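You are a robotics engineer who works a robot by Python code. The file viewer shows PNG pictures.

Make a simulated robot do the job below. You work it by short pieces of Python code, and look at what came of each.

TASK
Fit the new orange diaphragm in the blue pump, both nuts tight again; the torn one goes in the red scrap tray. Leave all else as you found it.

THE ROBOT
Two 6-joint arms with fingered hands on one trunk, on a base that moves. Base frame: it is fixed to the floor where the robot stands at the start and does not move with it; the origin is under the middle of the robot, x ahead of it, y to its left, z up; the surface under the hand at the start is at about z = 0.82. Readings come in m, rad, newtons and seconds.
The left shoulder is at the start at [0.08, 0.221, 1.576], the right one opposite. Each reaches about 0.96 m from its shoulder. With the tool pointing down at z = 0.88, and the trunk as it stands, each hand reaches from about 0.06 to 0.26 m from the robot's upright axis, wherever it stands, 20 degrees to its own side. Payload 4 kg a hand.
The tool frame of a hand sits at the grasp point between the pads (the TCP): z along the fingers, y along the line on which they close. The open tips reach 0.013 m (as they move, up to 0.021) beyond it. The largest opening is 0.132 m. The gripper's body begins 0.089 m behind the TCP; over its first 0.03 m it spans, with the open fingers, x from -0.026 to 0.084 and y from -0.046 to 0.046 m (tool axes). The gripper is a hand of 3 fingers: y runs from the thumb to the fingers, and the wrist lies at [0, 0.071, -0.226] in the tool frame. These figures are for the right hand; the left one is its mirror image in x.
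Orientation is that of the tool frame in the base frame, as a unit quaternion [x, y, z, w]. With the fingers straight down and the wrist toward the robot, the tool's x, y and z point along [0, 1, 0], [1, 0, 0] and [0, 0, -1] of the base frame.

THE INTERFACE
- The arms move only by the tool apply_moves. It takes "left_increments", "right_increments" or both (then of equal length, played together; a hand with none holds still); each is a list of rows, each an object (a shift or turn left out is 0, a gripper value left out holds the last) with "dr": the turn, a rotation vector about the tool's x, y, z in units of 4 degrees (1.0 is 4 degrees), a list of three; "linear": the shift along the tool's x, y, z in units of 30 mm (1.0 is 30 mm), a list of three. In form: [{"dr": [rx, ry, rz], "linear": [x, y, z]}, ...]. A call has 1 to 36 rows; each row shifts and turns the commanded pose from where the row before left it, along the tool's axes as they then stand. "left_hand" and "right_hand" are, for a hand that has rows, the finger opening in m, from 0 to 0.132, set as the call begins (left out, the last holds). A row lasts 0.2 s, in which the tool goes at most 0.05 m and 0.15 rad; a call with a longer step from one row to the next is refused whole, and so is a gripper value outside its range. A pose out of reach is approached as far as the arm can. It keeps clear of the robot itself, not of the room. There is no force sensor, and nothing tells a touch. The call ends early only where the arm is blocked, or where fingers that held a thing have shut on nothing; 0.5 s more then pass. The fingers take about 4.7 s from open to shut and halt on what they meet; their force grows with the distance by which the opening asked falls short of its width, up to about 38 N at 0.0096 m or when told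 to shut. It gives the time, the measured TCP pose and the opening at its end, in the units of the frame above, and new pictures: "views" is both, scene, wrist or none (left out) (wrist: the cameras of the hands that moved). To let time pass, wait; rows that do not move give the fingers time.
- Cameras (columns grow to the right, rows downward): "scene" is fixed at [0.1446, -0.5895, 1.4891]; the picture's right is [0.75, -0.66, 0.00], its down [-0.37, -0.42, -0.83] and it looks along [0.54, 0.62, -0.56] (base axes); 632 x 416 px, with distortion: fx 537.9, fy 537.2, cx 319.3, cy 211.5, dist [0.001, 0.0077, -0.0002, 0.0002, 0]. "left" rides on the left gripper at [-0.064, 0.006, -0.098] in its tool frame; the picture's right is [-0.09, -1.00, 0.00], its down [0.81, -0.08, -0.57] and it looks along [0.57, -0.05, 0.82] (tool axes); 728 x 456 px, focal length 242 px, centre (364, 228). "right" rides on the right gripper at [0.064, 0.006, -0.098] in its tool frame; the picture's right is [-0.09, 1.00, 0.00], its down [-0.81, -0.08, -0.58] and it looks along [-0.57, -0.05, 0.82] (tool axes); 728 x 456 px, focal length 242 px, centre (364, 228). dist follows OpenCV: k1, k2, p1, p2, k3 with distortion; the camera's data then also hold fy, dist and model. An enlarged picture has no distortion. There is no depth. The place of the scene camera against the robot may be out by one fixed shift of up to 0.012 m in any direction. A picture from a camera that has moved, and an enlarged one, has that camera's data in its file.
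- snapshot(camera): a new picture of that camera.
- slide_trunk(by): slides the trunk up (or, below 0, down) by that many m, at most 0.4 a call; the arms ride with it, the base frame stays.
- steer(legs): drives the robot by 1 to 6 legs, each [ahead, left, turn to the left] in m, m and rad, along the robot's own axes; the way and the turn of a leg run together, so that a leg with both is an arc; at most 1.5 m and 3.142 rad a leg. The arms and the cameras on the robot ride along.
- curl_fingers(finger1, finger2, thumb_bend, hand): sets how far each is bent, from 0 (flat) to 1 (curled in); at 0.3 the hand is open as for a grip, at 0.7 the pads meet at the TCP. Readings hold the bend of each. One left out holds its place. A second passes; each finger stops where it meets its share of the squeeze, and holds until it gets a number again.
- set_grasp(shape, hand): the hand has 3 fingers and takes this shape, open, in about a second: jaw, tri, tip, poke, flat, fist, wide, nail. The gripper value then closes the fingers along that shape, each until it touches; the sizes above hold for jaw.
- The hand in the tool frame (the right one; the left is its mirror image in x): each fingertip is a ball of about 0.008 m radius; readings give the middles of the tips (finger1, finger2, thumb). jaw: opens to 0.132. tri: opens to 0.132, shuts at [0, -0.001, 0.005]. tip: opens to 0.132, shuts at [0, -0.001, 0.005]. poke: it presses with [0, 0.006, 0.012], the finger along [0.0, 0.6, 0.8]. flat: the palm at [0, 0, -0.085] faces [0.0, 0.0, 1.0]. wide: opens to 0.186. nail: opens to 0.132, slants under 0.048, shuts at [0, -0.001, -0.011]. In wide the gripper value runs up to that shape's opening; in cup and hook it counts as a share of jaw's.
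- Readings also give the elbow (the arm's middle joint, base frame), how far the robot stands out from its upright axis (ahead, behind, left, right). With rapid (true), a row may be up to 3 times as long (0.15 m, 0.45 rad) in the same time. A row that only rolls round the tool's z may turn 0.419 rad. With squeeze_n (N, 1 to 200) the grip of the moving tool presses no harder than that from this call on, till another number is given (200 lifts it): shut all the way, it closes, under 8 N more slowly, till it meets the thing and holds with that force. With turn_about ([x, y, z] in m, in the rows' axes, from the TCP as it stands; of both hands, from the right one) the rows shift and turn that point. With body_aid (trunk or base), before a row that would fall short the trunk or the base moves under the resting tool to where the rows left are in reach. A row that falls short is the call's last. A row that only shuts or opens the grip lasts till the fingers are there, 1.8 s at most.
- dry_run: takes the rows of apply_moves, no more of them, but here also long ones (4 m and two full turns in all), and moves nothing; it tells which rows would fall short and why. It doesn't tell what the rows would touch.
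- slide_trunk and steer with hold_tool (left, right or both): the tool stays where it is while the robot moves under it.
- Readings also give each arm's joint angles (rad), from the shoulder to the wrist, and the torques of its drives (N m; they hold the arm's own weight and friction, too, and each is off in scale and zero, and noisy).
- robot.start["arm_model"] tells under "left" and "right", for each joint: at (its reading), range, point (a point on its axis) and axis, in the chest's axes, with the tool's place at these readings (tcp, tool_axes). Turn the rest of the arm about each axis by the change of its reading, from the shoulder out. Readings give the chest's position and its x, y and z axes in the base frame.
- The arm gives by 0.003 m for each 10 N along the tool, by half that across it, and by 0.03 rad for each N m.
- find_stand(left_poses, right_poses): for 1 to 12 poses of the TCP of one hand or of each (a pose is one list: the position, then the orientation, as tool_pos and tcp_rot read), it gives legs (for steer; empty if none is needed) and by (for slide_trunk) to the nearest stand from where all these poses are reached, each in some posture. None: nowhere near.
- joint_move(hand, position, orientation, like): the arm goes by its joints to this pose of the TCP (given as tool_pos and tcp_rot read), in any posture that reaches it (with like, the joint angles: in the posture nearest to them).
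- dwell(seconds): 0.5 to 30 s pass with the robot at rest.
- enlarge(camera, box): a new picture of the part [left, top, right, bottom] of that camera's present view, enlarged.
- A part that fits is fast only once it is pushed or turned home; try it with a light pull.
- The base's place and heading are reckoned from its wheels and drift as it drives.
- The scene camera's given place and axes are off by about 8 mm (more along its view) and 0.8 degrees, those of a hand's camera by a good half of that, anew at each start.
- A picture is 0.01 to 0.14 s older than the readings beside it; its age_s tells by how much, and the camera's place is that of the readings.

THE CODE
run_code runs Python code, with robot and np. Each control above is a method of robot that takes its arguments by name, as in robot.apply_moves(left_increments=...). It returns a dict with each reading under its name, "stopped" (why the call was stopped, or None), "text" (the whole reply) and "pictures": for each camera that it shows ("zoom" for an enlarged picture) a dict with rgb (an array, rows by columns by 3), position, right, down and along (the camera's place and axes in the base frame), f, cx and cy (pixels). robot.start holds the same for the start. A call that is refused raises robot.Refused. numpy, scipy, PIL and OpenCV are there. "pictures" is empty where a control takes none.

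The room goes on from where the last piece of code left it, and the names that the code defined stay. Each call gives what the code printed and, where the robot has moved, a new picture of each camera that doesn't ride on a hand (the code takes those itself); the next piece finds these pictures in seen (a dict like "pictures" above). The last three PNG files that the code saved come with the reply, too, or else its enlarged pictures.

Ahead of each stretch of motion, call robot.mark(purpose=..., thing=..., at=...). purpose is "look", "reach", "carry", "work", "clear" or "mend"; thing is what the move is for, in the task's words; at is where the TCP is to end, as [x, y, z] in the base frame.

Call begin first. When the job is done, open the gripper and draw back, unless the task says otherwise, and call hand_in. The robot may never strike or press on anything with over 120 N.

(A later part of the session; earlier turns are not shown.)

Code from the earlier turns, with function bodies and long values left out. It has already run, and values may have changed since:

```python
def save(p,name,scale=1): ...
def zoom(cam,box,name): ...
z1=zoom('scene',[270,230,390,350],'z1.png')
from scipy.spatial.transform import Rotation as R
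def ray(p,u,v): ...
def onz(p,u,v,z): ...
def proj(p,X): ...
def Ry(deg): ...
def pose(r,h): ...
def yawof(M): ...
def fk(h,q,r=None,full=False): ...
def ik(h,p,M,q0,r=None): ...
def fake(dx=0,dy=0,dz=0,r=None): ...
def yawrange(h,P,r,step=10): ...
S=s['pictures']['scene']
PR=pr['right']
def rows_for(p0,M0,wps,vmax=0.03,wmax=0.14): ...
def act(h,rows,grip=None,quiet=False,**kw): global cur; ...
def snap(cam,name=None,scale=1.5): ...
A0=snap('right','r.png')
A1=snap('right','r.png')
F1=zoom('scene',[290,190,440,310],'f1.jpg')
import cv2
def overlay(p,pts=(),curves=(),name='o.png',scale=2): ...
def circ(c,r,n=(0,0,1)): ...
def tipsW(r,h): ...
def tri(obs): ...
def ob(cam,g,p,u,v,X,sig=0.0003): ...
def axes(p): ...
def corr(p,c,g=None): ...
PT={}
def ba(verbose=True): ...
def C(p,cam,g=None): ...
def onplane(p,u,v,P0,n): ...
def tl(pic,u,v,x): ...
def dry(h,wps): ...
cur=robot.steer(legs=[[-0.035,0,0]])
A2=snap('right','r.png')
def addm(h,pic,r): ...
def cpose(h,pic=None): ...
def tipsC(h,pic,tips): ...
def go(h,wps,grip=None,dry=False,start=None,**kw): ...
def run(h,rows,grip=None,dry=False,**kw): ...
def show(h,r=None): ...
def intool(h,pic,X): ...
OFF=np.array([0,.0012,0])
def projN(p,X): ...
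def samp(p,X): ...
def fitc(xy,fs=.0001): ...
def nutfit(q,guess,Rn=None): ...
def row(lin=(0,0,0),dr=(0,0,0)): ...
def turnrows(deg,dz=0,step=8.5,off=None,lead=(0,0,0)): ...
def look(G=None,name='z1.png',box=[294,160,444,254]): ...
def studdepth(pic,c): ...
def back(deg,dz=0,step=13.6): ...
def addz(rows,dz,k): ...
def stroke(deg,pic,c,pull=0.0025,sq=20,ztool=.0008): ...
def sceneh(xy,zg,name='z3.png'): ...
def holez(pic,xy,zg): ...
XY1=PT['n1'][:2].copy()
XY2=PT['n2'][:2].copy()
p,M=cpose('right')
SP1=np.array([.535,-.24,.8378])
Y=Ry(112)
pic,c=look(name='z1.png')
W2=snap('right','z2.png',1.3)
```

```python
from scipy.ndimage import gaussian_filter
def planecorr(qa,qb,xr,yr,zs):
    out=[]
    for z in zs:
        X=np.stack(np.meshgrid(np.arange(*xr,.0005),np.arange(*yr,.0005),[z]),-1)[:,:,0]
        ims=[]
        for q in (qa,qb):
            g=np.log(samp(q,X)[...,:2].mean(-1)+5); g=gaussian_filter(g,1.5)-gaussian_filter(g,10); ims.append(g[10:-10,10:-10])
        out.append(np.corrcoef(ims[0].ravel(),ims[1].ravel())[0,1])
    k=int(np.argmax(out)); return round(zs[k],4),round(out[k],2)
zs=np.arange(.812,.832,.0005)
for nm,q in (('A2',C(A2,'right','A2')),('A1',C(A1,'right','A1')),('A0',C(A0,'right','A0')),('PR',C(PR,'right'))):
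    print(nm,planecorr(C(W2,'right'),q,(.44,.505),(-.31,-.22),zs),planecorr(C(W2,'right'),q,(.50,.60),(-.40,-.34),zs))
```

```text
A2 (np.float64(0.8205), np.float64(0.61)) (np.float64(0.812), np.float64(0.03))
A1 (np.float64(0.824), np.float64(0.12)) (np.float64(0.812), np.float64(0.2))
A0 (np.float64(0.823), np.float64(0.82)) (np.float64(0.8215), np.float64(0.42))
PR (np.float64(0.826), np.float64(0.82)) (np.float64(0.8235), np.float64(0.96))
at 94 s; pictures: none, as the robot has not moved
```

```python
run('right',[row([0,0,.001])]*2)
pic,c=look(name='z2.png')
robot.mark(purpose='clear',thing='near nut',at=[.535,-.24,.90])
run('right',[row(),row(),row([0,0,-.003])],grip=0.033)
pic,c=look(name='z1.png'); NUT1=c
Sb=zoom('scene',[280,260,400,395],'z3.png')
P=np.r_[XY2,.904]
for dz in (-.03,-.04,-.05,-.06):
    r=fake(0,0,dz,cur)
    print(dz,[ik('right',np.r_[XY2,z],Ry(12),[0,.6,0,.8,0,-1.8,0],r)[0].round(2) for z in (.902,.911)],ik('right',P,Ry(-148),[-.3,.3,0,1,.3,-.8,2.7],r)[0].round(2),ik('right',P,Ry(182),[-.3,.3,0,1,-.3,-.8,-2.7],r)[0].round(2))
```

```text
t 94.7 right [ 0.5347 -0.2394  0.8345] yaw 112.0 z-axis [-0.003  0.006 -1.   ] w 0.0204 q [0.065, 0.155, 0.0, 1.079, -0.735, -1.028, -1.689] chestz 1.5763 stop None
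    tips [[0.0122, 0.015, 0.0041], [-0.0118, 0.0138, 0.005], [-0.0006, -0.0195, 0.0029]] tq [1.67, 11.03, -1.26, 6.31, -0.81, 0.02, 0.25]
nut world [ 0.5335 -0.24    0.8348] tool [ 0.0014 -0.0001 -0.0003] ro 0.01351 ok 0.65
t 96.5 right [ 0.5364 -0.2393  0.8376] yaw 111.9 z-axis [-0.002  0.006 -1.   ] w 0.0336 q [0.063, 0.152, 0.0, 1.093, -0.731, -1.037, -1.696] chestz 1.5763 stop None
    tips [[0.0114, 0.0243, 0.0046], [-0.0114, 0.0237, 0.0043], [0.0002, -0.0263, 0.0041]] tq [1.03, 8.81, -1.94, 7.05, -0.68, -0.21, 0.15]
nut world [ 0.5353 -0.241   0.8352] tool [ 0.0016 -0.0012  0.0024] ro 0.01316 ok 1.00
-0.03 [array([-0.23,  0.85,  0.  ,  0.21,  0.01, -1.76,  0.02]), array([-0.23,  0.76,  0.  ,  0.42,  0.02, -1.88,  0.02])] [-0.18  0.2   0.    1.32  0.31 -0.88  2.65] [-0.26  0.19  0.    1.33 -0.2  -0.84 -2.83]
-0.04 [array([-0.23,  0.75,  0.  ,  0.44,  0.02, -1.89,  0.02]), array([-0.23,  0.72,  0.  ,  0.54,  0.02, -1.95,  0.02])] [-0.18  0.19  0.    1.35  0.3  -0.91  2.66] [-0.26  0.19  0.    1.36 -0.19 -0.87 -2.84]
-0.05 [array([-0.23,  0.71,  0.  ,  0.55,  0.02, -1.96,  0.02]), array([-0.23,  0.69,  0.  ,  0.62,  0.02, -2.01,  0.02])] [-0.18  0.19  0.    1.38  0.3  -0.93  2.67] [-0.26  0.18  0.    1.39 -0.19 -0.9  -2.85]
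-0.06 [array([-0.23,  0.68,  0.  ,  0.63,  0.02, -2.02,  0.02]), array([-0.23,  0.67,  0.  ,  0.69,  0.02, -2.06,  0.02])] [-0.18  0.19  0.    1.42  0.29 -0.96  2.68] [-0.26  0.18  0.    1.43 -0.18 -0.93 -2.85]
at 96 s; pictures: scene, z2.png, z1.png, z3.png
```

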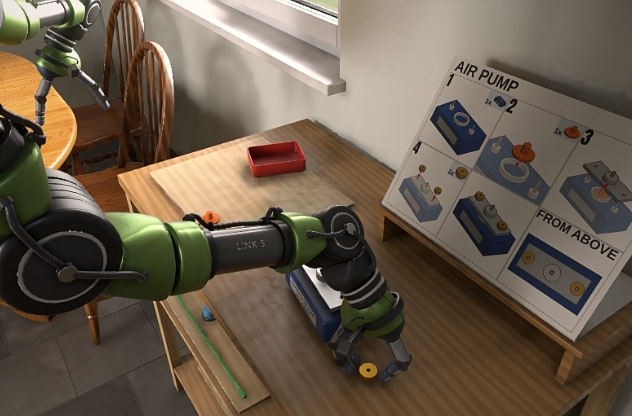

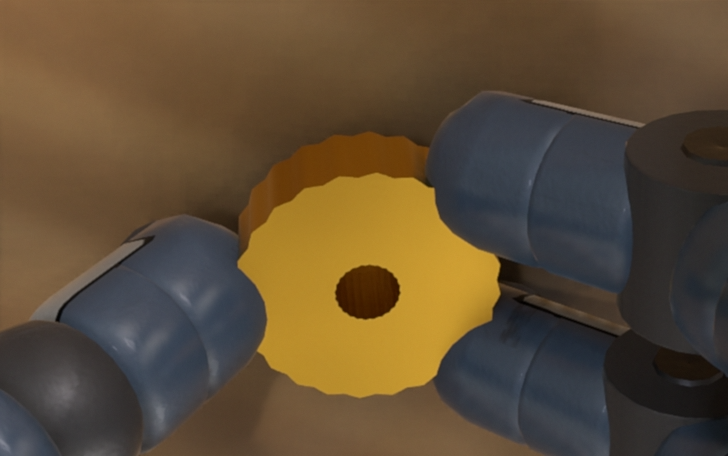

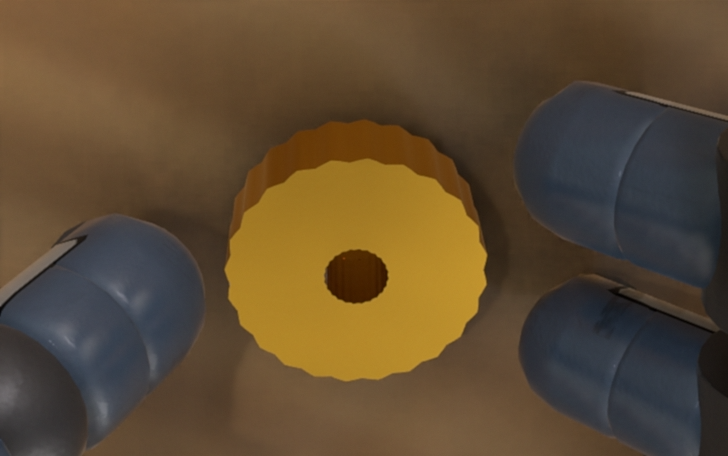

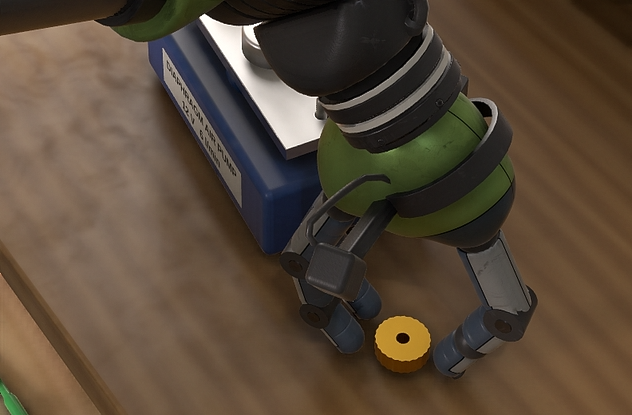

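```python
NUT1=np.array([.535,-.2407,.8348])
p,M=cpose('right')
robot.mark(purpose='reach',thing='far nut',at=[.606,-.029,.903])
go('right',[(p+[0,0,.022],Ry(108),.012),([.55,-.235,.905],Ry(76)),([.585,-.20,.938],Ry(36)),([.597,-.155,.945],Ry(-4)),([.60,-.10,.955],Ry(-52)),(np.r_[XY2,.965]-Ry(-152)@OFF,Ry(-152),.03,.147)])
cur=robot.slide_trunk(by=-.04); show('right')
pic,c=look(np.r_[XY2,.9025],'z1.png',[284,140,444,240]); print(studdepth(pic,c))
Sb=zoom('scene',[278,235,383,304],'z3.png')
W3=snap('right','z2.png',1.3)
```

```text
DRY 34 right hand would fall short: row 14, 15, 16, 17, 18, 19, 20, 21 (row 14: joint 5 at its end (1 is at the shoulder); short by 0.01 m and 0.14 rad; another posture of the arm reaches the last pose; with body_aid the robot looks for a place from which the rows are in reach)
right fingertips at the last pose, as now bent (base frame): [[0.591, -0.049, 0.96], [0.579, -0.028, 0.96], [0.629, -0.015, 0.961]]
Traceback (most recent call last):
  File "code34", line 5, in <module>
    go('right',[(p+[0,0,.022],Ry(108),.012),([.55,-.235,.905],Ry(76)),([.585,-.20,.938],Ry(36)),([.597,-.155,.945],Ry(-4)),([.60,-.10,.955],Ry(-52)),(np.r_[XY2,.965]-Ry(-152)@OFF,Ry(-152),.03,.147)])
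    ~~^^^^^^^^^^^^^^^^^^^^^^^^^^^^^^^^^^^^^^^^^^^^^^^^^^^^^^^^^^^^^^^^^^^^^^^^^^^^^^^^^^^^^^^^^^^^^^^^^^^^^^^^^^^^^^^^^^^^^^^^^^^^^^^^^^^^^^^^^^^^^^^^^^^^^^^^^^^^^^^^^^^^^^^^^^^^^^^^^^^^^^^^^^^^^^^^^
  File "code20", line 4, in go
    return run(h,rows,grip,dry,**kw)
  File "code20", line 11, in run
    raise RuntimeError('not in reach')
RuntimeError: not in reach
at 96 s; pictures: scene
```

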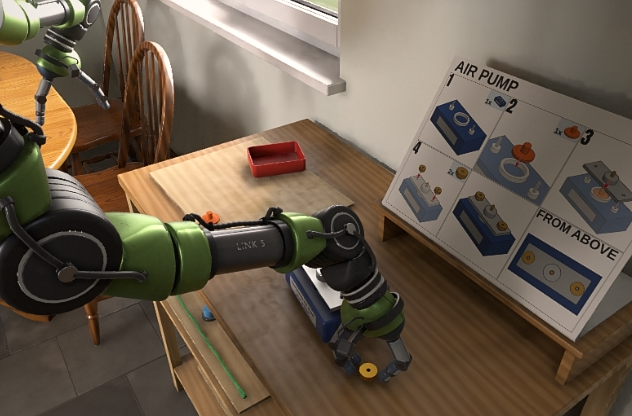

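```python
def check(h,wps,r=None,start=None,q=None,every=3):
    p,M=start or cpose(h); q=np.array(q if q is not None else cur[h+'_joint angles']); r=r or cur
    rows=rows_for(p,M,wps); Q=[];E=[]
    for rw in rows:
        p=p+M@np.array(rw['linear'])*.03; M=M@R.from_rotvec(np.radians(np.array(rw['dr'])*4)).as_matrix()
        if q[3]<.4: q[3]=.6
        q,e,mg=ik(h,p,M,q,r); Q.append(q.copy());E.append(e)
    Q=np.array(Q); print('rows',len(rows),'min',Q.min(0).round(2),'max',Q.max(0).round(2),'err %.4f'%max(E),'j6 worst row',Q[:,5].argmin()+1,'elbow worst row',Q[:,3].argmin()+1)
for z in (.90,.92,.94,.96):
    print(z,[(x,)+tuple(float(v) for v in ik('right',np.array([x,-.16,z]),Ry(0),[0,.6,0,.8,0,-1.8,0],cur)[0][[3,5]].round(2)) for x in (.56,.58,.60,.61,.62,.63,.64)])
w=[(p+[0,0,.022],Ry(108),.012),([.56,-.235,.90],Ry(76)),([.605,-.205,.928],Ry(36)),([.614,-.165,.936],Ry(-4)),([.614,-.11,.952],Ry(-52)),(np.r_[XY2,.965]-Ry(-152)@OFF,Ry(-152),.03,.147)]
check('right',w)
go('right',w)
cur=robot.slide_trunk(by=-.04); show('right')
pic,c=look(np.r_[XY2,.9025],'z1.png',[284,140,444,240]); print(studdepth(pic,c))
Sb=zoom('scene',[278,235,383,304],'z3.png')
W3=snap('right','z2.png',1.3)
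```

```text
0.9 [(0.56, 0.75, -1.96), (0.58, 0.56, -1.87), (0.6, 0.21, -1.7), (0.61, 0.21, -1.7), (0.62, 0.21, -1.69), (0.63, 0.21, -1.68), (0.64, 0.21, -1.68)]
0.92 [(0.56, 0.87, -2.04), (0.58, 0.72, -1.98), (0.6, 0.5, -1.88), (0.61, 0.21, -1.74), (0.62, 0.21, -1.73), (0.63, 0.21, -1.73), (0.64, 0.21, -1.72)]
0.94 [(0.56, 0.97, -2.12), (0.58, 0.84, -2.07), (0.6, 0.68, -2.0), (0.61, 0.57, -1.95), (0.62, 0.4, -1.87), (0.63, 0.21, -1.77), (0.64, 0.21, -1.76)]
0.96 [(0.56, 1.06, -2.19), (0.58, 0.94, -2.14), (0.6, 0.8, -2.09), (0.61, 0.72, -2.05), (0.62, 0.61, -2.0), (0.63, 0.47, -1.94), (0.64, 0.21, -1.8)]
rows 34 min [-0.19  0.15  0.    0.46 -0.73 -1.92 -1.69] max [ 0.06  0.73  0.    1.42  0.7  -0.95  2.78] err 0.0000 j6 worst row 18 elbow worst row 16
t 103.9 right [ 0.6059 -0.0274  0.9657] yaw -151.9 z-axis [ 0.001 -0.002 -1.   ] w 0.0336 q [-0.199, 0.175, 0.0, 1.447, 0.227, -0.953, 2.784] chestz 1.5763 stop None
    tips [[0.0114, 0.0243, 0.0046], [-0.0114, 0.0237, 0.0043], [0.0002, -0.0263, 0.0041]] tq [0.8, 11.75, -2.19, 7.32, -0.24, 0.29, 0.09]
t 105.2 right [ 0.6041 -0.0274  0.9252] yaw -152.0 z-axis [ 0.    -0.001 -1.   ] w 0.0336 q [-0.199, 0.175, 0.0, 1.449, 0.227, -0.955, 2.782] chestz 1.5347 stop None
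    tips [[0.0114, 0.0243, 0.0046], [-0.0114, 0.0237, 0.0043], [0.0002, -0.0263, 0.0041]] tq [1.12, 11.66, -2.08, 8.18, -0.17, 0.59, 0.08]
nut world [ 0.6067 -0.0273  0.9021] tool [ 0.0011 -0.0024  0.0231] ro 0.01330 ok 1.00
(np.float64(0.00203), 2.5)
at 105 s; pictures: scene, z1.png, z3.png, z2.png
```

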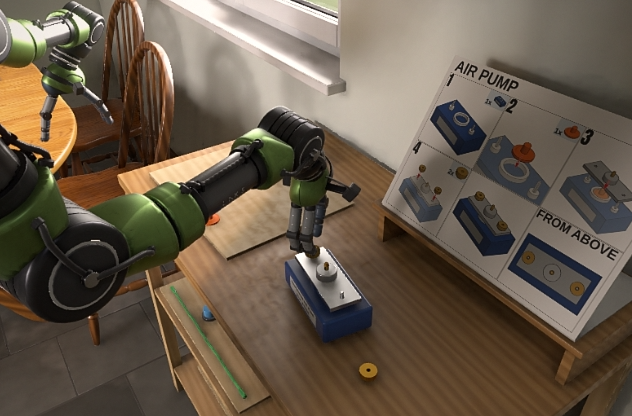

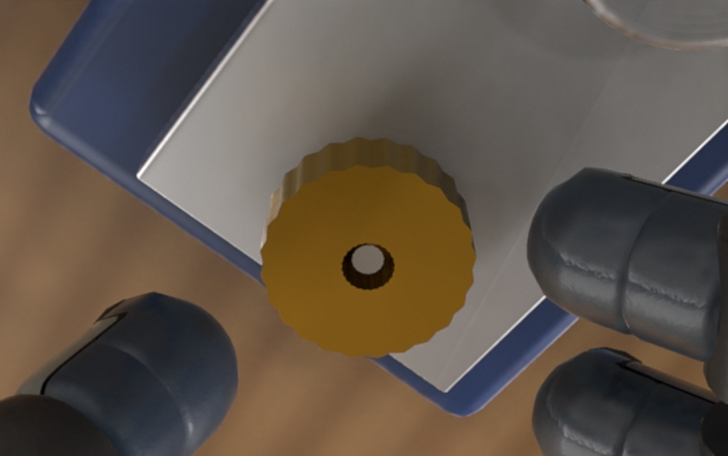

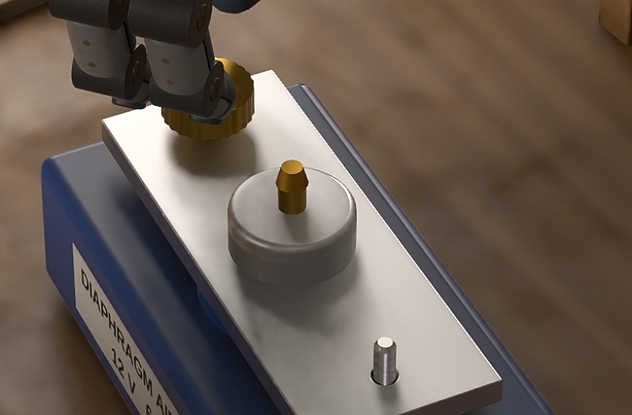

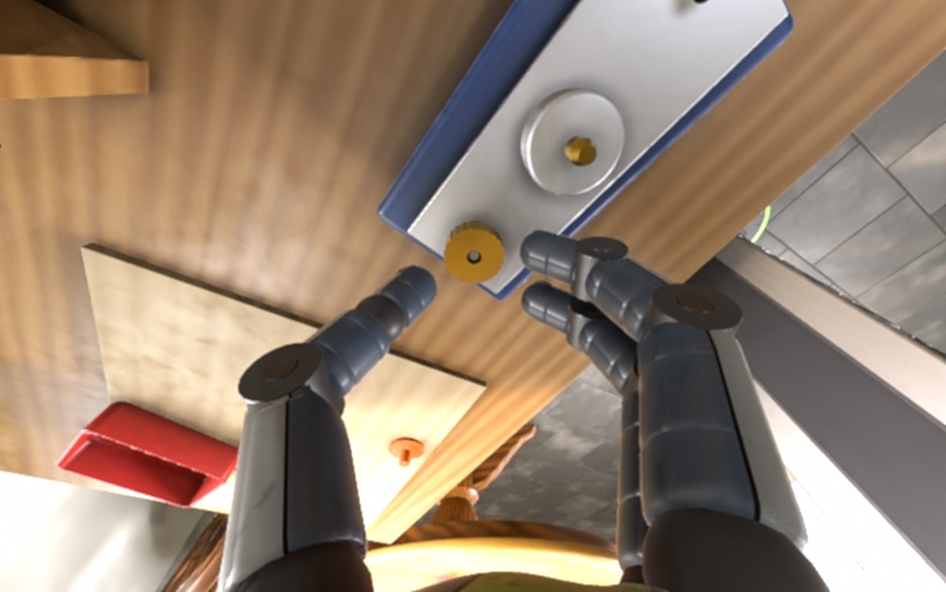

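```python
Sstud=Sb; W3n=pic
D1=zoom('right',[253,310,373,385],'z2.png'); TR1=zoom('right',[30,290,210,402],'z3.png')
t=intool('right',pic,c); d=t-OFF-[0,0,.0015]
run('right',[row([d[0]/2,d[1]/2,.005])]*2+[row([0,0,(d[2]-.01)/2])]*2)
pic,c=look(name='z1.png'); print(studdepth(pic,c))
print(robot.dry_run(right_increments=[row([0,0,.001])]+turnrows(334,.001,step=10))['text'])
```

```text
t 106.4 right [ 0.61   -0.0262  0.905 ] yaw -151.9 z-axis [ 0.    -0.002 -1.   ] w 0.0336 q [-0.197, 0.192, 0.0, 1.365, 0.239, -0.892, 2.763] chestz 1.5356 stop None
    tips [[0.0114, 0.0243, 0.0046], [-0.0114, 0.0237, 0.0043], [0.0002, -0.0263, 0.0041]] tq [2.03, 10.77, -2.15, 6.6, -0.19, 0.48, 0.12]
nut world [ 0.6078 -0.0269  0.9024] tool [-0.0004  0.0023  0.0026] ro 0.01314 ok 1.00
(np.float64(0.002), 3.1)
every row is in reach
right fingertips at the last pose, as now bent (base frame): [[0.586, -0.04, 0.898], [0.586, -0.016, 0.898], [0.636, -0.026, 0.9]]
at 106 s; pictures: scene, z2.png, z3.png, z1.png
```

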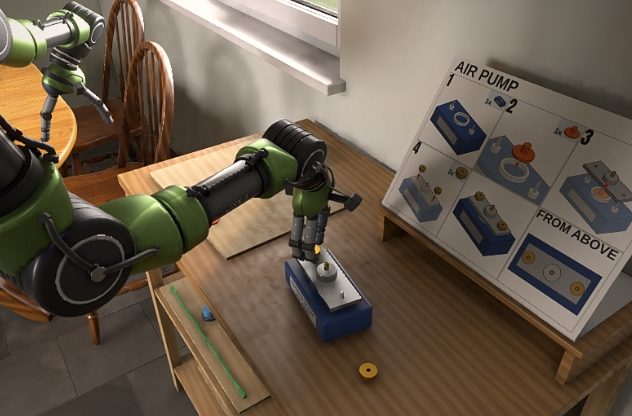

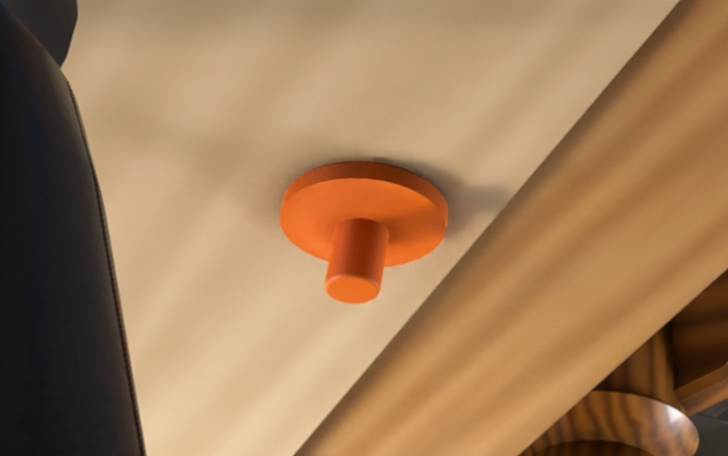

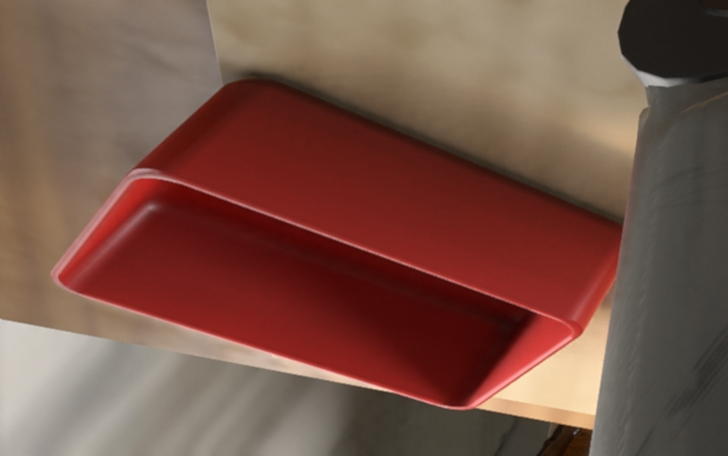

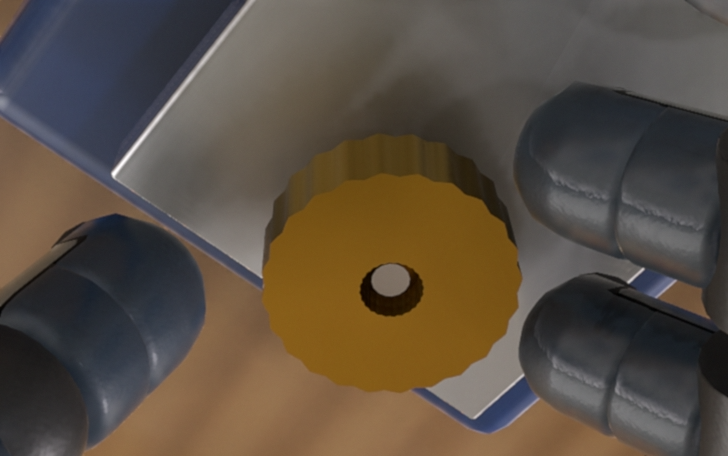

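```python
def pumpshift():
    pic=zoom('scene',[270,230,390,350],'a.jpg'); out=[]
    for (x0,y0,x1,y1) in ((245,295,320,400),(410,300,475,360)):
        T=np.asarray(z1['rgb'])[y0:y1,x0:x1].astype(np.float32); I=np.asarray(pic['rgb'])[y0-12:y1+12,x0-12:x1+12].astype(np.float32)
        m=cv2.matchTemplate(I,T,cv2.TM_CCOEFF_NORMED); _,mx,_,loc=cv2.minMaxLoc(m); out.append((loc[0]-12,loc[1]-12,round(mx,2)))
    return out
def stroke(deg,pic,c,pull=0.0,sq=20,ztool=.0008):
    t=intool('right',pic,c); lead=t-OFF-[0,0,ztool]; print('lead',lead)
    assert np.linalg.norm(lead)<.006
    rows=addz(turnrows(deg,deg/360*.001),pull,10)
    k=max(0,len(rows)-36)
    run('right',[row(lead),row(),row(),row()]+rows[:k],grip=0.0,squeeze_n=sq,quiet=True)
    ps=pumpshift(); print('pump',ps)
    assert not any(m>.8 and max(abs(a),abs(b))>3 for a,b,m in ps)
    run('right',rows[k:])
robot.mark(purpose='work',thing='far nut (unscrew)',at=[0.607,-0.027,0.904])
stroke(334,pic,c,sq=25)
pic,c=look(name='z1.png'); print(studdepth(pic,c),pumpshift())
Sb=zoom('scene',[270,230,390,350],'z3.png')
```

```text
lead [-0.0004  0.0011  0.0018]
pump [(0, 0, 0.94), (0, 0, 1.0)]
t 116.4 right [ 0.609  -0.0282  0.9031] yaw -177.9 z-axis [-0.  0. -1.] w 0.0198 q [-0.267, 0.185, 0.0, 1.367, -0.194, -0.873, -2.838] chestz 1.5358 stop None
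    tips [[0.0123, 0.0167, 0.0036], [-0.0116, 0.0161, 0.0046], [0.0007, -0.0172, 0.0032]] tq [1.03, 10.73, -2.29, 6.99, -0.34, -0.07, 0.03]
nut world [ 0.6076 -0.0288  0.9044] tool [ 0.0005  0.0015 -0.0013] ro 0.01365 ok 0.79
(np.float64(0.00292), 2.7) [(0, 0, 0.95), (0, 0, 1.0)]
at 116 s; pictures: scene, z1.png, z3.png
```

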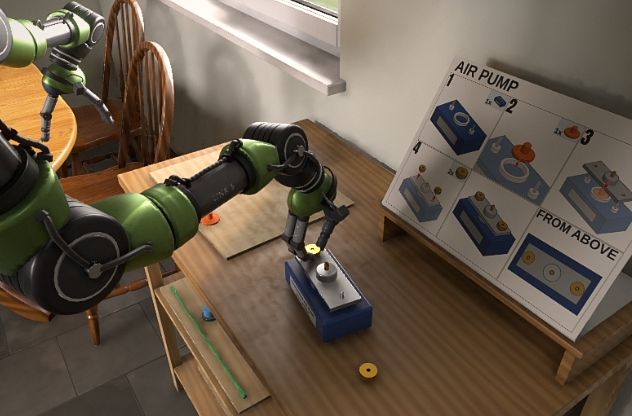

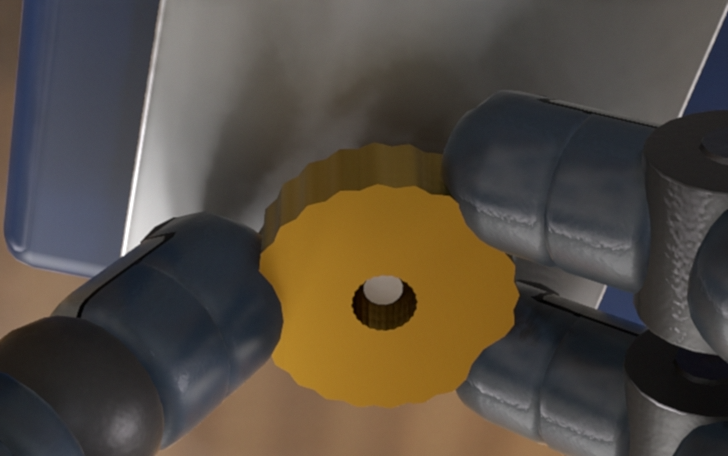

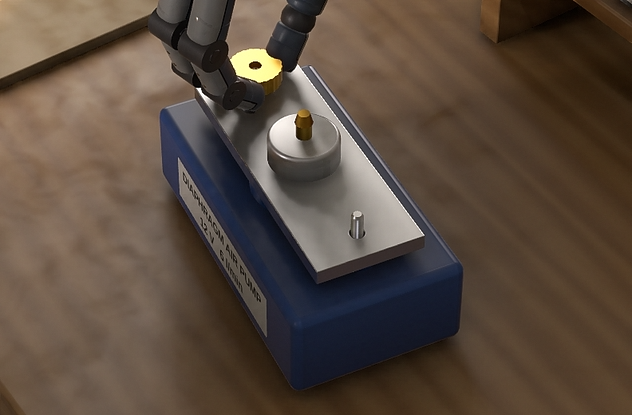

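```python
for i in range(3):
    run('right',back(-334,dz=.0005),grip=0.031)
    pic,c=look(name='z2.png'); print(studdepth(pic,c))
    stroke(334,pic,c,pull=.003 if i==2 else 0)
    pic,c=look(name='z1.png'); print('==',studdepth(pic,c),pumpshift())
Sb=zoom('scene',[270,230,390,350],'z3.png')
```

```text
t 123.1 right [ 0.6074 -0.0278  0.9022] yaw -152.1 z-axis [-0.003  0.002 -1.   ] w 0.0323 q [-0.195, 0.192, 0.0, 1.36, 0.244, -0.888, 2.763] chestz 1.5358 stop None
    tips [[0.0121, 0.0233, 0.0045], [-0.012, 0.0241, 0.0053], [-0.0005, -0.0261, 0.0036]] tq [1.15, 11.14, -1.77, 7.22, -0.35, 0.38, 0.19]
nut world [ 0.6063 -0.0286  0.9028] tool [ 0.0001  0.0013 -0.0007] ro 0.01356 ok 1.00
(np.float64(0.00288), 2.5)
lead [ 0.0001  0.0001 -0.0015]
pump [(0, 0, 0.94), (0, 0, 1.0)]
t 133.1 right [ 0.6085 -0.0287  0.9036] yaw -177.9 z-axis [ 0.003  0.002 -1.   ] w 0.02 q [-0.265, 0.183, 0.0, 1.374, -0.194, -0.874, -2.838] chestz 1.5357 stop None
    tips [[0.0117, 0.0163, 0.0053], [-0.0121, 0.0158, 0.004], [-0.0002, -0.0164, 0.0026]] tq [1.02, 12.67, -1.89, 7.98, -0.33, 0.81, 0.17]
nut world [ 0.6075 -0.0289  0.9041] tool [ 0.0002  0.001  -0.0005] ro 0.01354 ok 0.73
== (np.float64(0.00379), 2.2) [(0, 0, 0.94), (0, 0, 1.0)]
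t 139.9 right [ 0.6093 -0.0276  0.904 ] yaw -152.2 z-axis [-0.    -0.001 -1.   ] w 0.0316 q [-0.197, 0.188, 0.0, 1.368, 0.237, -0.89, 2.768] chestz 1.5357 stop None
    tips [[0.0121, 0.0227, 0.0049], [-0.0123, 0.0232, 0.0046], [-0.0005, -0.0239, 0.0037]] tq [0.87, 11.0, -2.26, 7.45, -0.34, 0.46, 0.17]
nut world [ 0.6085 -0.0284  0.9039] tool [0.0003 0.0011 0.0001] ro 0.01345 ok 1.00
(np.float64(0.00377), 2.5)
lead [ 0.0003 -0.0001 -0.0007]
pump [(0, 0, 0.94), (0, 0, 1.0)]
t 150.4 right [ 0.6083 -0.0292  0.9044] yaw -178.0 z-axis [ 0.002 -0.001 -1.   ] w 0.0188 q [-0.265, 0.183, 0.0, 1.377, -0.192, -0.88, -2.841] chestz 1.5348 stop None
    tips [[0.0127, 0.0164, 0.0054], [-0.012, 0.0173, 0.0047], [0.0001, -0.0164, 0.0029]] tq [2.05, 10.53, -1.46, 8.37, -0.87, 0.33, -0.05]
nut world [ 0.6072 -0.0289  0.9048] tool [-0.0003  0.0011 -0.0004] ro 0.01353 ok 0.75
== (np.float64(0.00469), 1.7) [(0, 0, 0.95), (0, 0, 1.0)]
t 157.2 right [ 0.6083 -0.0277  0.9042] yaw -151.9 z-axis [-0.001 -0.001 -1.   ] w 0.0314 q [-0.195, 0.188, 0.0, 1.372, 0.241, -0.894, 2.761] chestz 1.5358 stop None
    tips [[0.0121, 0.0235, 0.0052], [-0.0115, 0.023, 0.0052], [0.0001, -0.0238, 0.0037]] tq [1.49, 11.78, -2.22, 7.11, -0.51, 0.51, 0.12]
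nut world [ 0.6067 -0.0277  0.9036] tool [-0.0008  0.0014  0.0006] ro 0.01339 ok 1.00
(np.float64(0.00467), 1.8)
lead [-0.0008  0.0002 -0.0002]
pump [(0, 0, 0.94), (0, 0, 1.0)]
t 168.1 right [ 0.608  -0.0287  0.9064] yaw -177.9 z-axis [-0.    -0.001 -1.   ] w 0.0203 q [-0.267, 0.18, 0.0, 1.388, -0.192, -0.887, -2.841] chestz 1.5365 stop None
    tips [[0.0125, 0.0153, 0.005], [-0.0124, 0.0162, 0.0053], [-0.0007, -0.017, 0.0031]] tq [0.27, 12.68, -1.02, 10.09, 0.01, 0.69, 0.32]
nut world [ 0.6076 -0.0287  0.9059] tool [0.     0.0004 0.0006] ro 0.01339 ok 0.72
== (np.float64(0.00559), 1.2) [(0, 0, 0.95), (0, 0, 1.0)]
at 168 s; pictures: scene, z2.png, z1.png, z3.png
```

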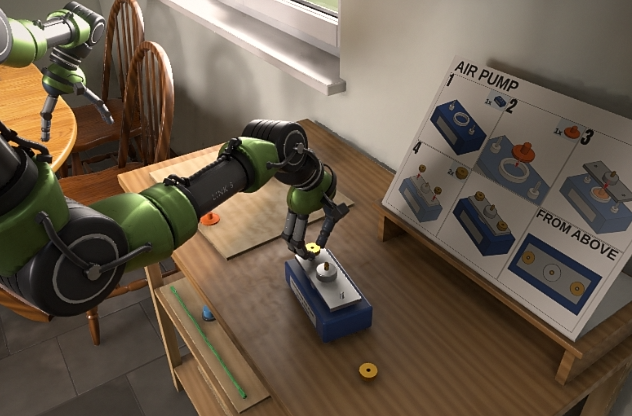

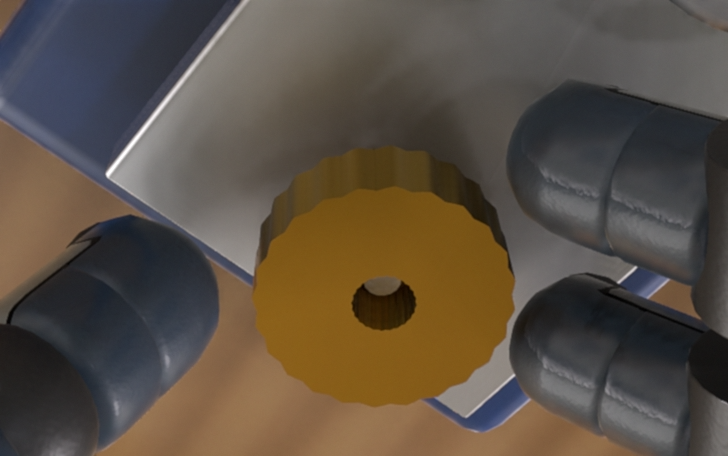

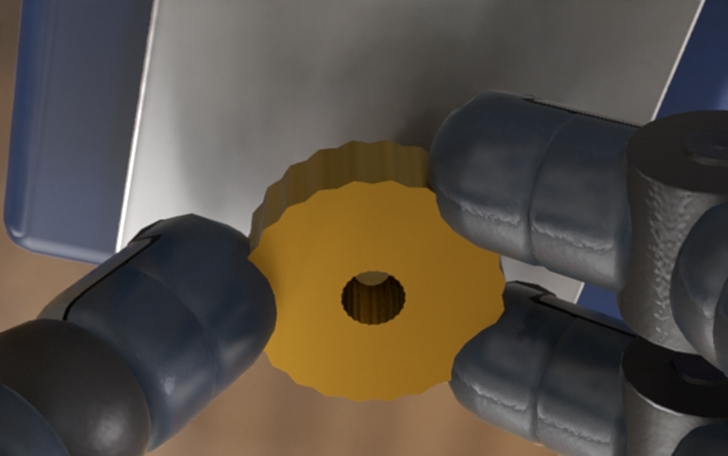

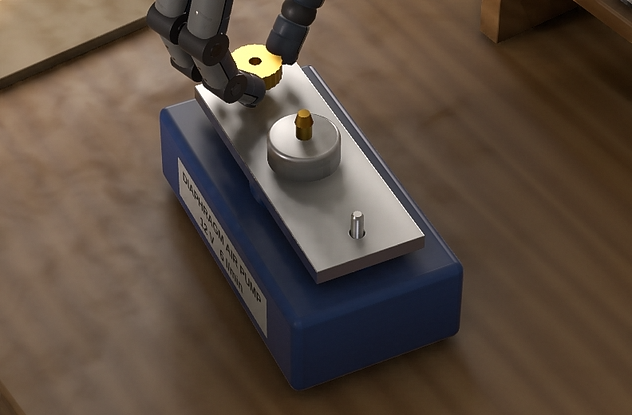

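```python
run('right',back(-296,dz=-.002),grip=0.031)
pic,c=look(name='z2.png'); print(studdepth(pic,c))
stroke(226,pic,c,pull=.0035)
pic,c=look(name='z1.png'); print('==',studdepth(pic,c),pumpshift())
Sb=zoom('scene',[270,230,390,350],'z3.png')
```

```text
t 174.2 right [ 0.6075 -0.0269  0.9062] yaw -113.8 z-axis [-0.001  0.005 -1.   ] w 0.0307 q [-0.117, 0.269, 0.0, 1.264, 0.641, -1.203, 1.97] chestz 1.536 stop None
    tips [[0.0119, 0.023, 0.0048], [-0.0113, 0.0227, 0.0048], [0.0, -0.0237, 0.0038]] tq [1.33, 12.14, -1.86, 7.49, 0.0, 0.17, 0.14]
nut world [ 0.6072 -0.0277  0.9057] tool [0.0001 0.0008 0.0004] ro 0.01341 ok 1.00
(np.float64(0.0056), 1.2)
lead [ 0.0001 -0.0004 -0.0004]
pump [(0, 0, 0.94), (0, 0, 1.0)]
t 182.0 right [ 0.6064 -0.0285  0.911 ] yaw 112.0 z-axis [-0.001  0.001 -1.   ] w 0.0185 q [-0.372, 0.368, 0.0, 1.136, -0.7, -1.51, -1.536] chestz 1.536 stop None
    tips [[0.0123, 0.0161, 0.0052], [-0.0124, 0.016, 0.0053], [0.0, -0.0172, 0.0027]] tq [1.73, 12.6, -2.62, 6.4, -0.93, -0.37, 0.04]
nut world [ 0.6048 -0.0278  0.9129] tool [ 0.0012  0.0013 -0.0019] ro 0.01374 ok 0.75
== (np.float64(0.00176), 0.1) [(0, 0, 0.95), (0, 0, 1.0)]
at 182 s; pictures: scene, z2.png, z1.png, z3.png
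```

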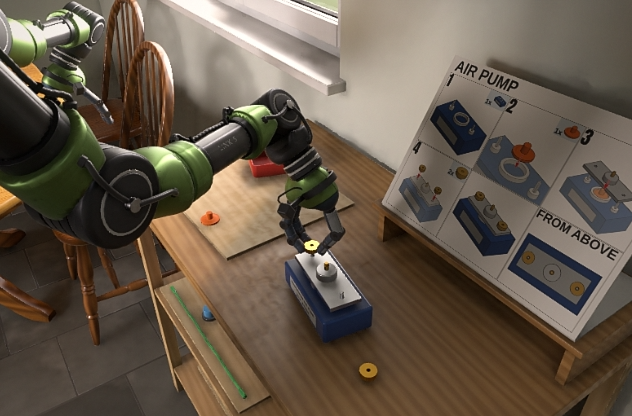

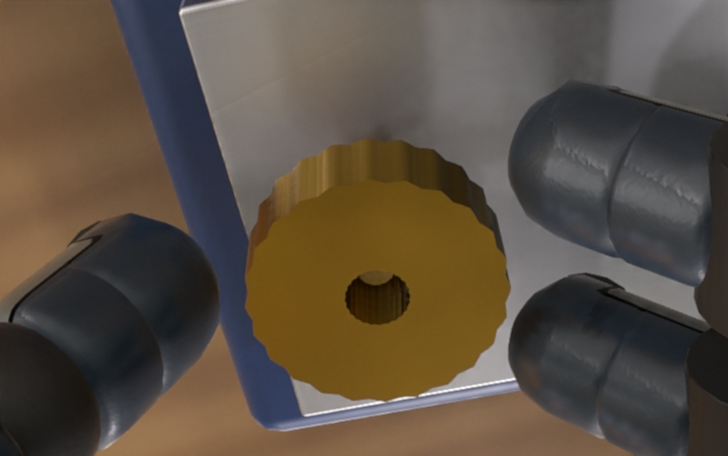

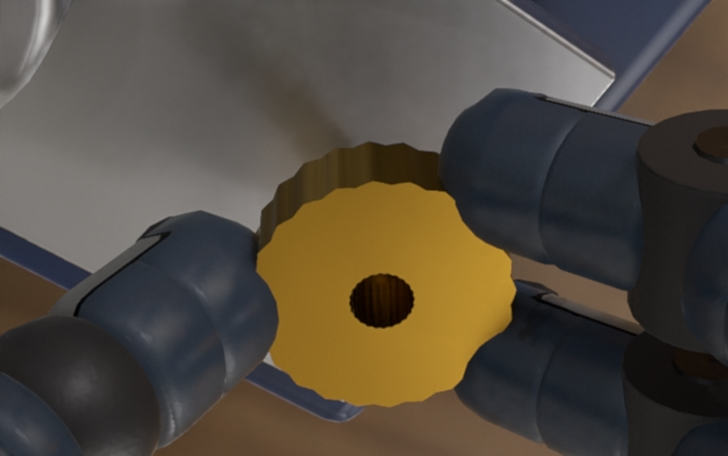

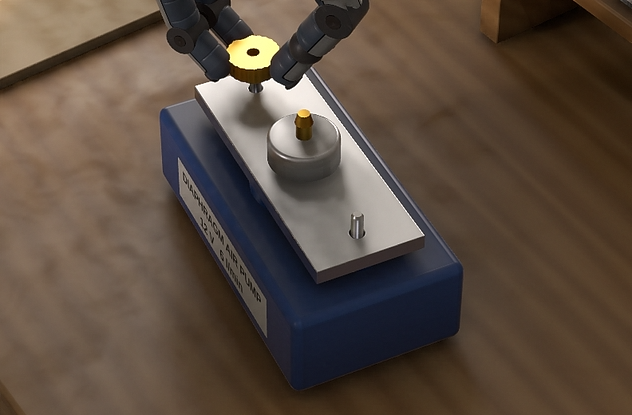

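```python
p,M=cpose('right'); FREE2=(p,M)
SP2=np.array([.492,-.025,.8345]); Y=Ry(112)
robot.mark(purpose='carry',thing='far nut',at=SP2.tolist())
go('right',[(p+[0,0,.008],M,.003),(p+[0,0,.016],Y,.01),([.55,-.024,.925],Y,.02),([.503,-.025,.895],Y,.02),(SP2+[0,0,.03],Y,.02),(SP2+[0,0,.006],Y,.012),(SP2,Y,.003)])
pic,c=look(name='z1.png')
Sb=zoom('scene',[200,240,340,345],'z3.png')
```

```text
t 185.6 right [ 0.4911 -0.0266  0.8353] yaw 111.8 z-axis [-0.001 -0.002 -1.   ] w 0.0185 q [-0.482, 0.112, 0.0, 1.26, -0.698, -1.48, -1.367] chestz 1.5366 stop None
    tips [[0.0123, 0.0161, 0.0052], [-0.0124, 0.016, 0.0053], [0.0, -0.0172, 0.0027]] tq [1.1, 9.97, -1.26, 6.7, -0.89, -0.1, 0.29]
nut world [ 0.4898 -0.0257  0.8366] tool [ 0.0008  0.0013 -0.0013] ro 0.01365 ok 0.75
at 186 s; pictures: scene, z1.png, z3.png
```

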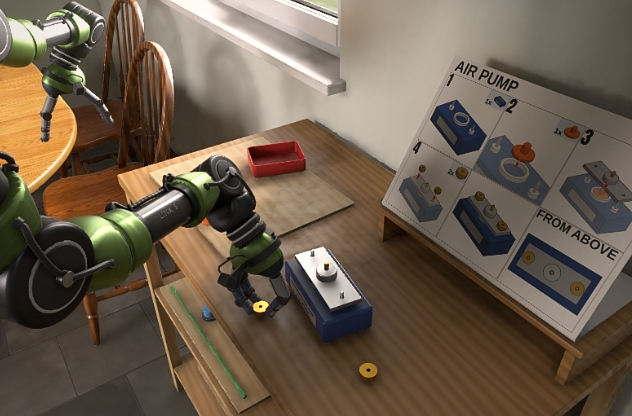

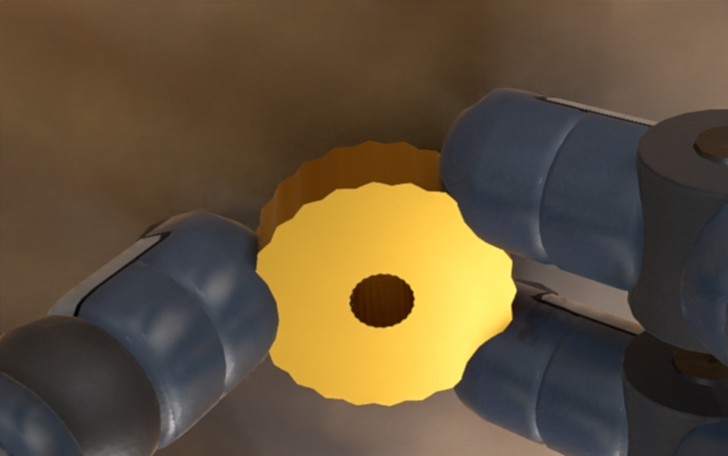

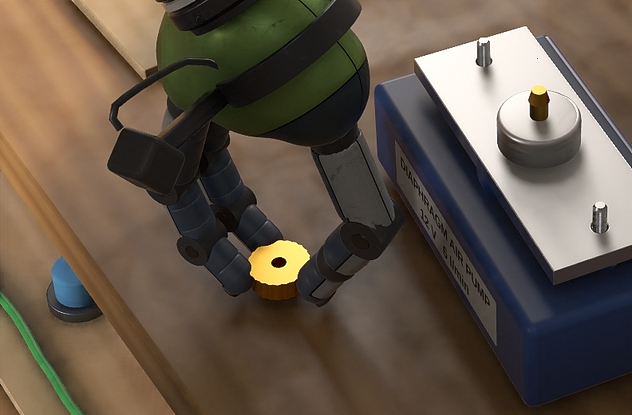

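```python
robot.mark(purpose='clear',thing='far nut',at=[.492,-.025,.86])
run('right',[row([0,0,.0007]),row(),row()],grip=0.034)
pic,c=look(name='z2.png'); NUT2=c
CEN=np.array([.5907,-.084]); YP=163.8
robot.mark(purpose='reach',thing='pump cover',at=[.591,-.084,.903])
p,M=cpose('right')
go('right',[(p+[0,0,.02],M,.01),([.505,-.035,.895],Ry(128)),([.545,-.06,.936],Ry(144)),(np.r_[CEN,.938]-Ry(YP)@OFF,Ry(YP),.02)],grip=0.046)
P1=snap('right','z1.png',1.5)
Sb=zoom('scene',[270,230,390,350],'z3.png')
```

```text
t 187.2 right [ 0.4922 -0.0253  0.834 ] yaw 111.9 z-axis [-0.001  0.001 -1.   ] w 0.0348 q [-0.48, 0.113, 0.0, 1.255, -0.698, -1.477, -1.365] chestz 1.5366 stop None
    tips [[0.0123, 0.025, 0.0052], [-0.012, 0.0248, 0.0055], [-0.0011, -0.0263, 0.0041]] tq [0.89, 8.24, -1.8, 6.38, -0.79, -0.26, 0.15]
nut world [ 0.491  -0.0247  0.8344] tool [ 0.0008  0.001  -0.0004] ro 0.01353 ok 1.00
t 190.0 right [ 0.5917 -0.0863  0.9399] yaw 163.9 z-axis [ 0.007 -0.003 -1.   ] w 0.0461 q [-0.197, 0.117, 0.0, 1.562, -0.351, -1.058, -2.588] chestz 1.5366 stop None
    tips [[0.0124, 0.0306, 0.0051], [-0.0116, 0.0308, 0.0051], [0.0011, -0.0315, 0.0041]] tq [1.98, 9.38, -1.75, 7.61, -0.63, 0.38, 0.06]
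at 190 s; pictures: scene, z2.png, z1.png, z3.png
```

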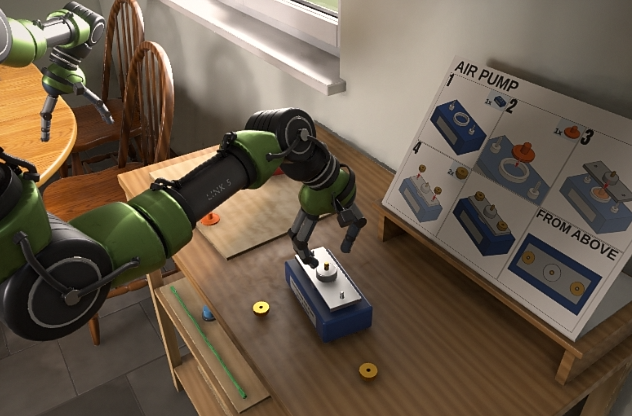

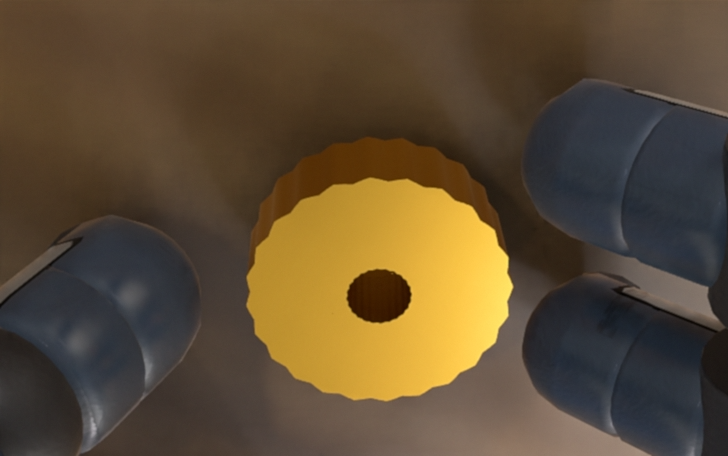

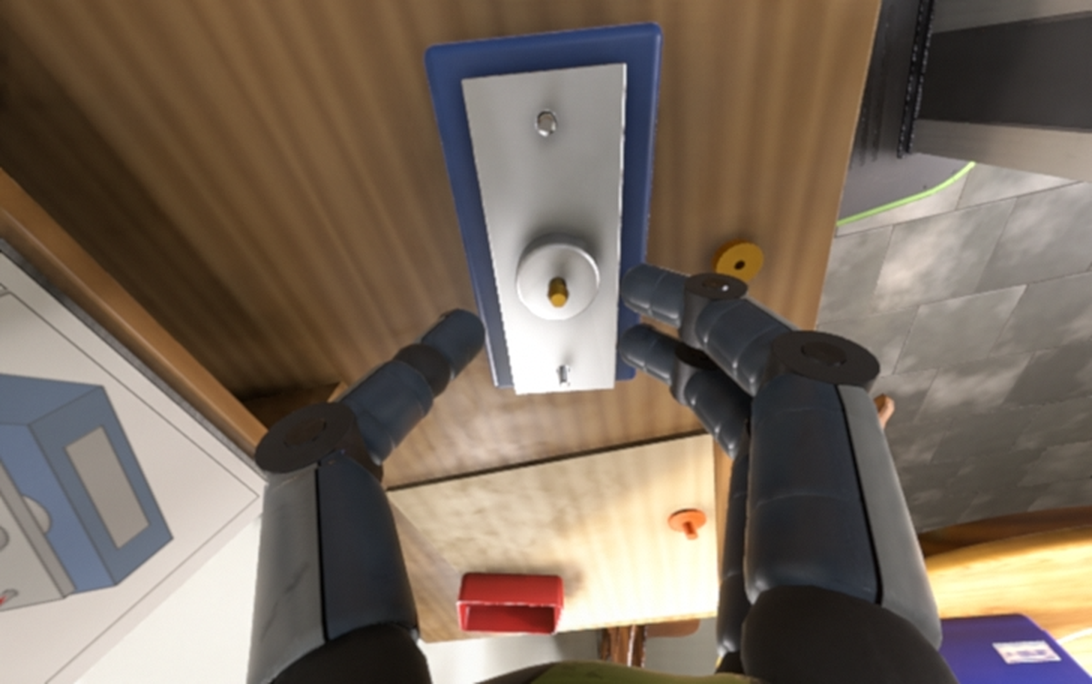

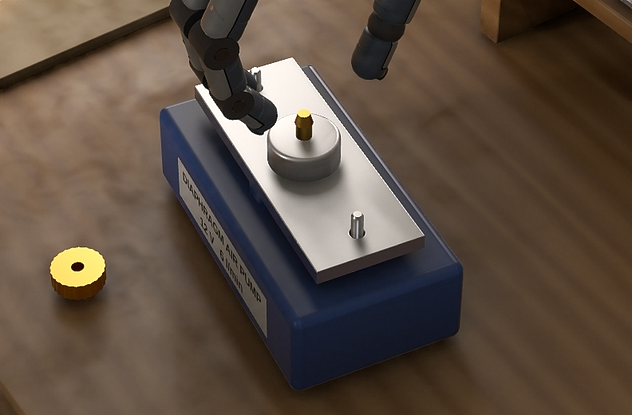

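```python
P1a=zoom('right',[284,25,444,125],'z1.png'); P1b=zoom('right',[280,155,464,270],'z2.png'); P1c=zoom('right',[290,315,490,440],'z3.png')
```

```text
at 190 s; pictures: z1.png, z2.png, z3.png
```

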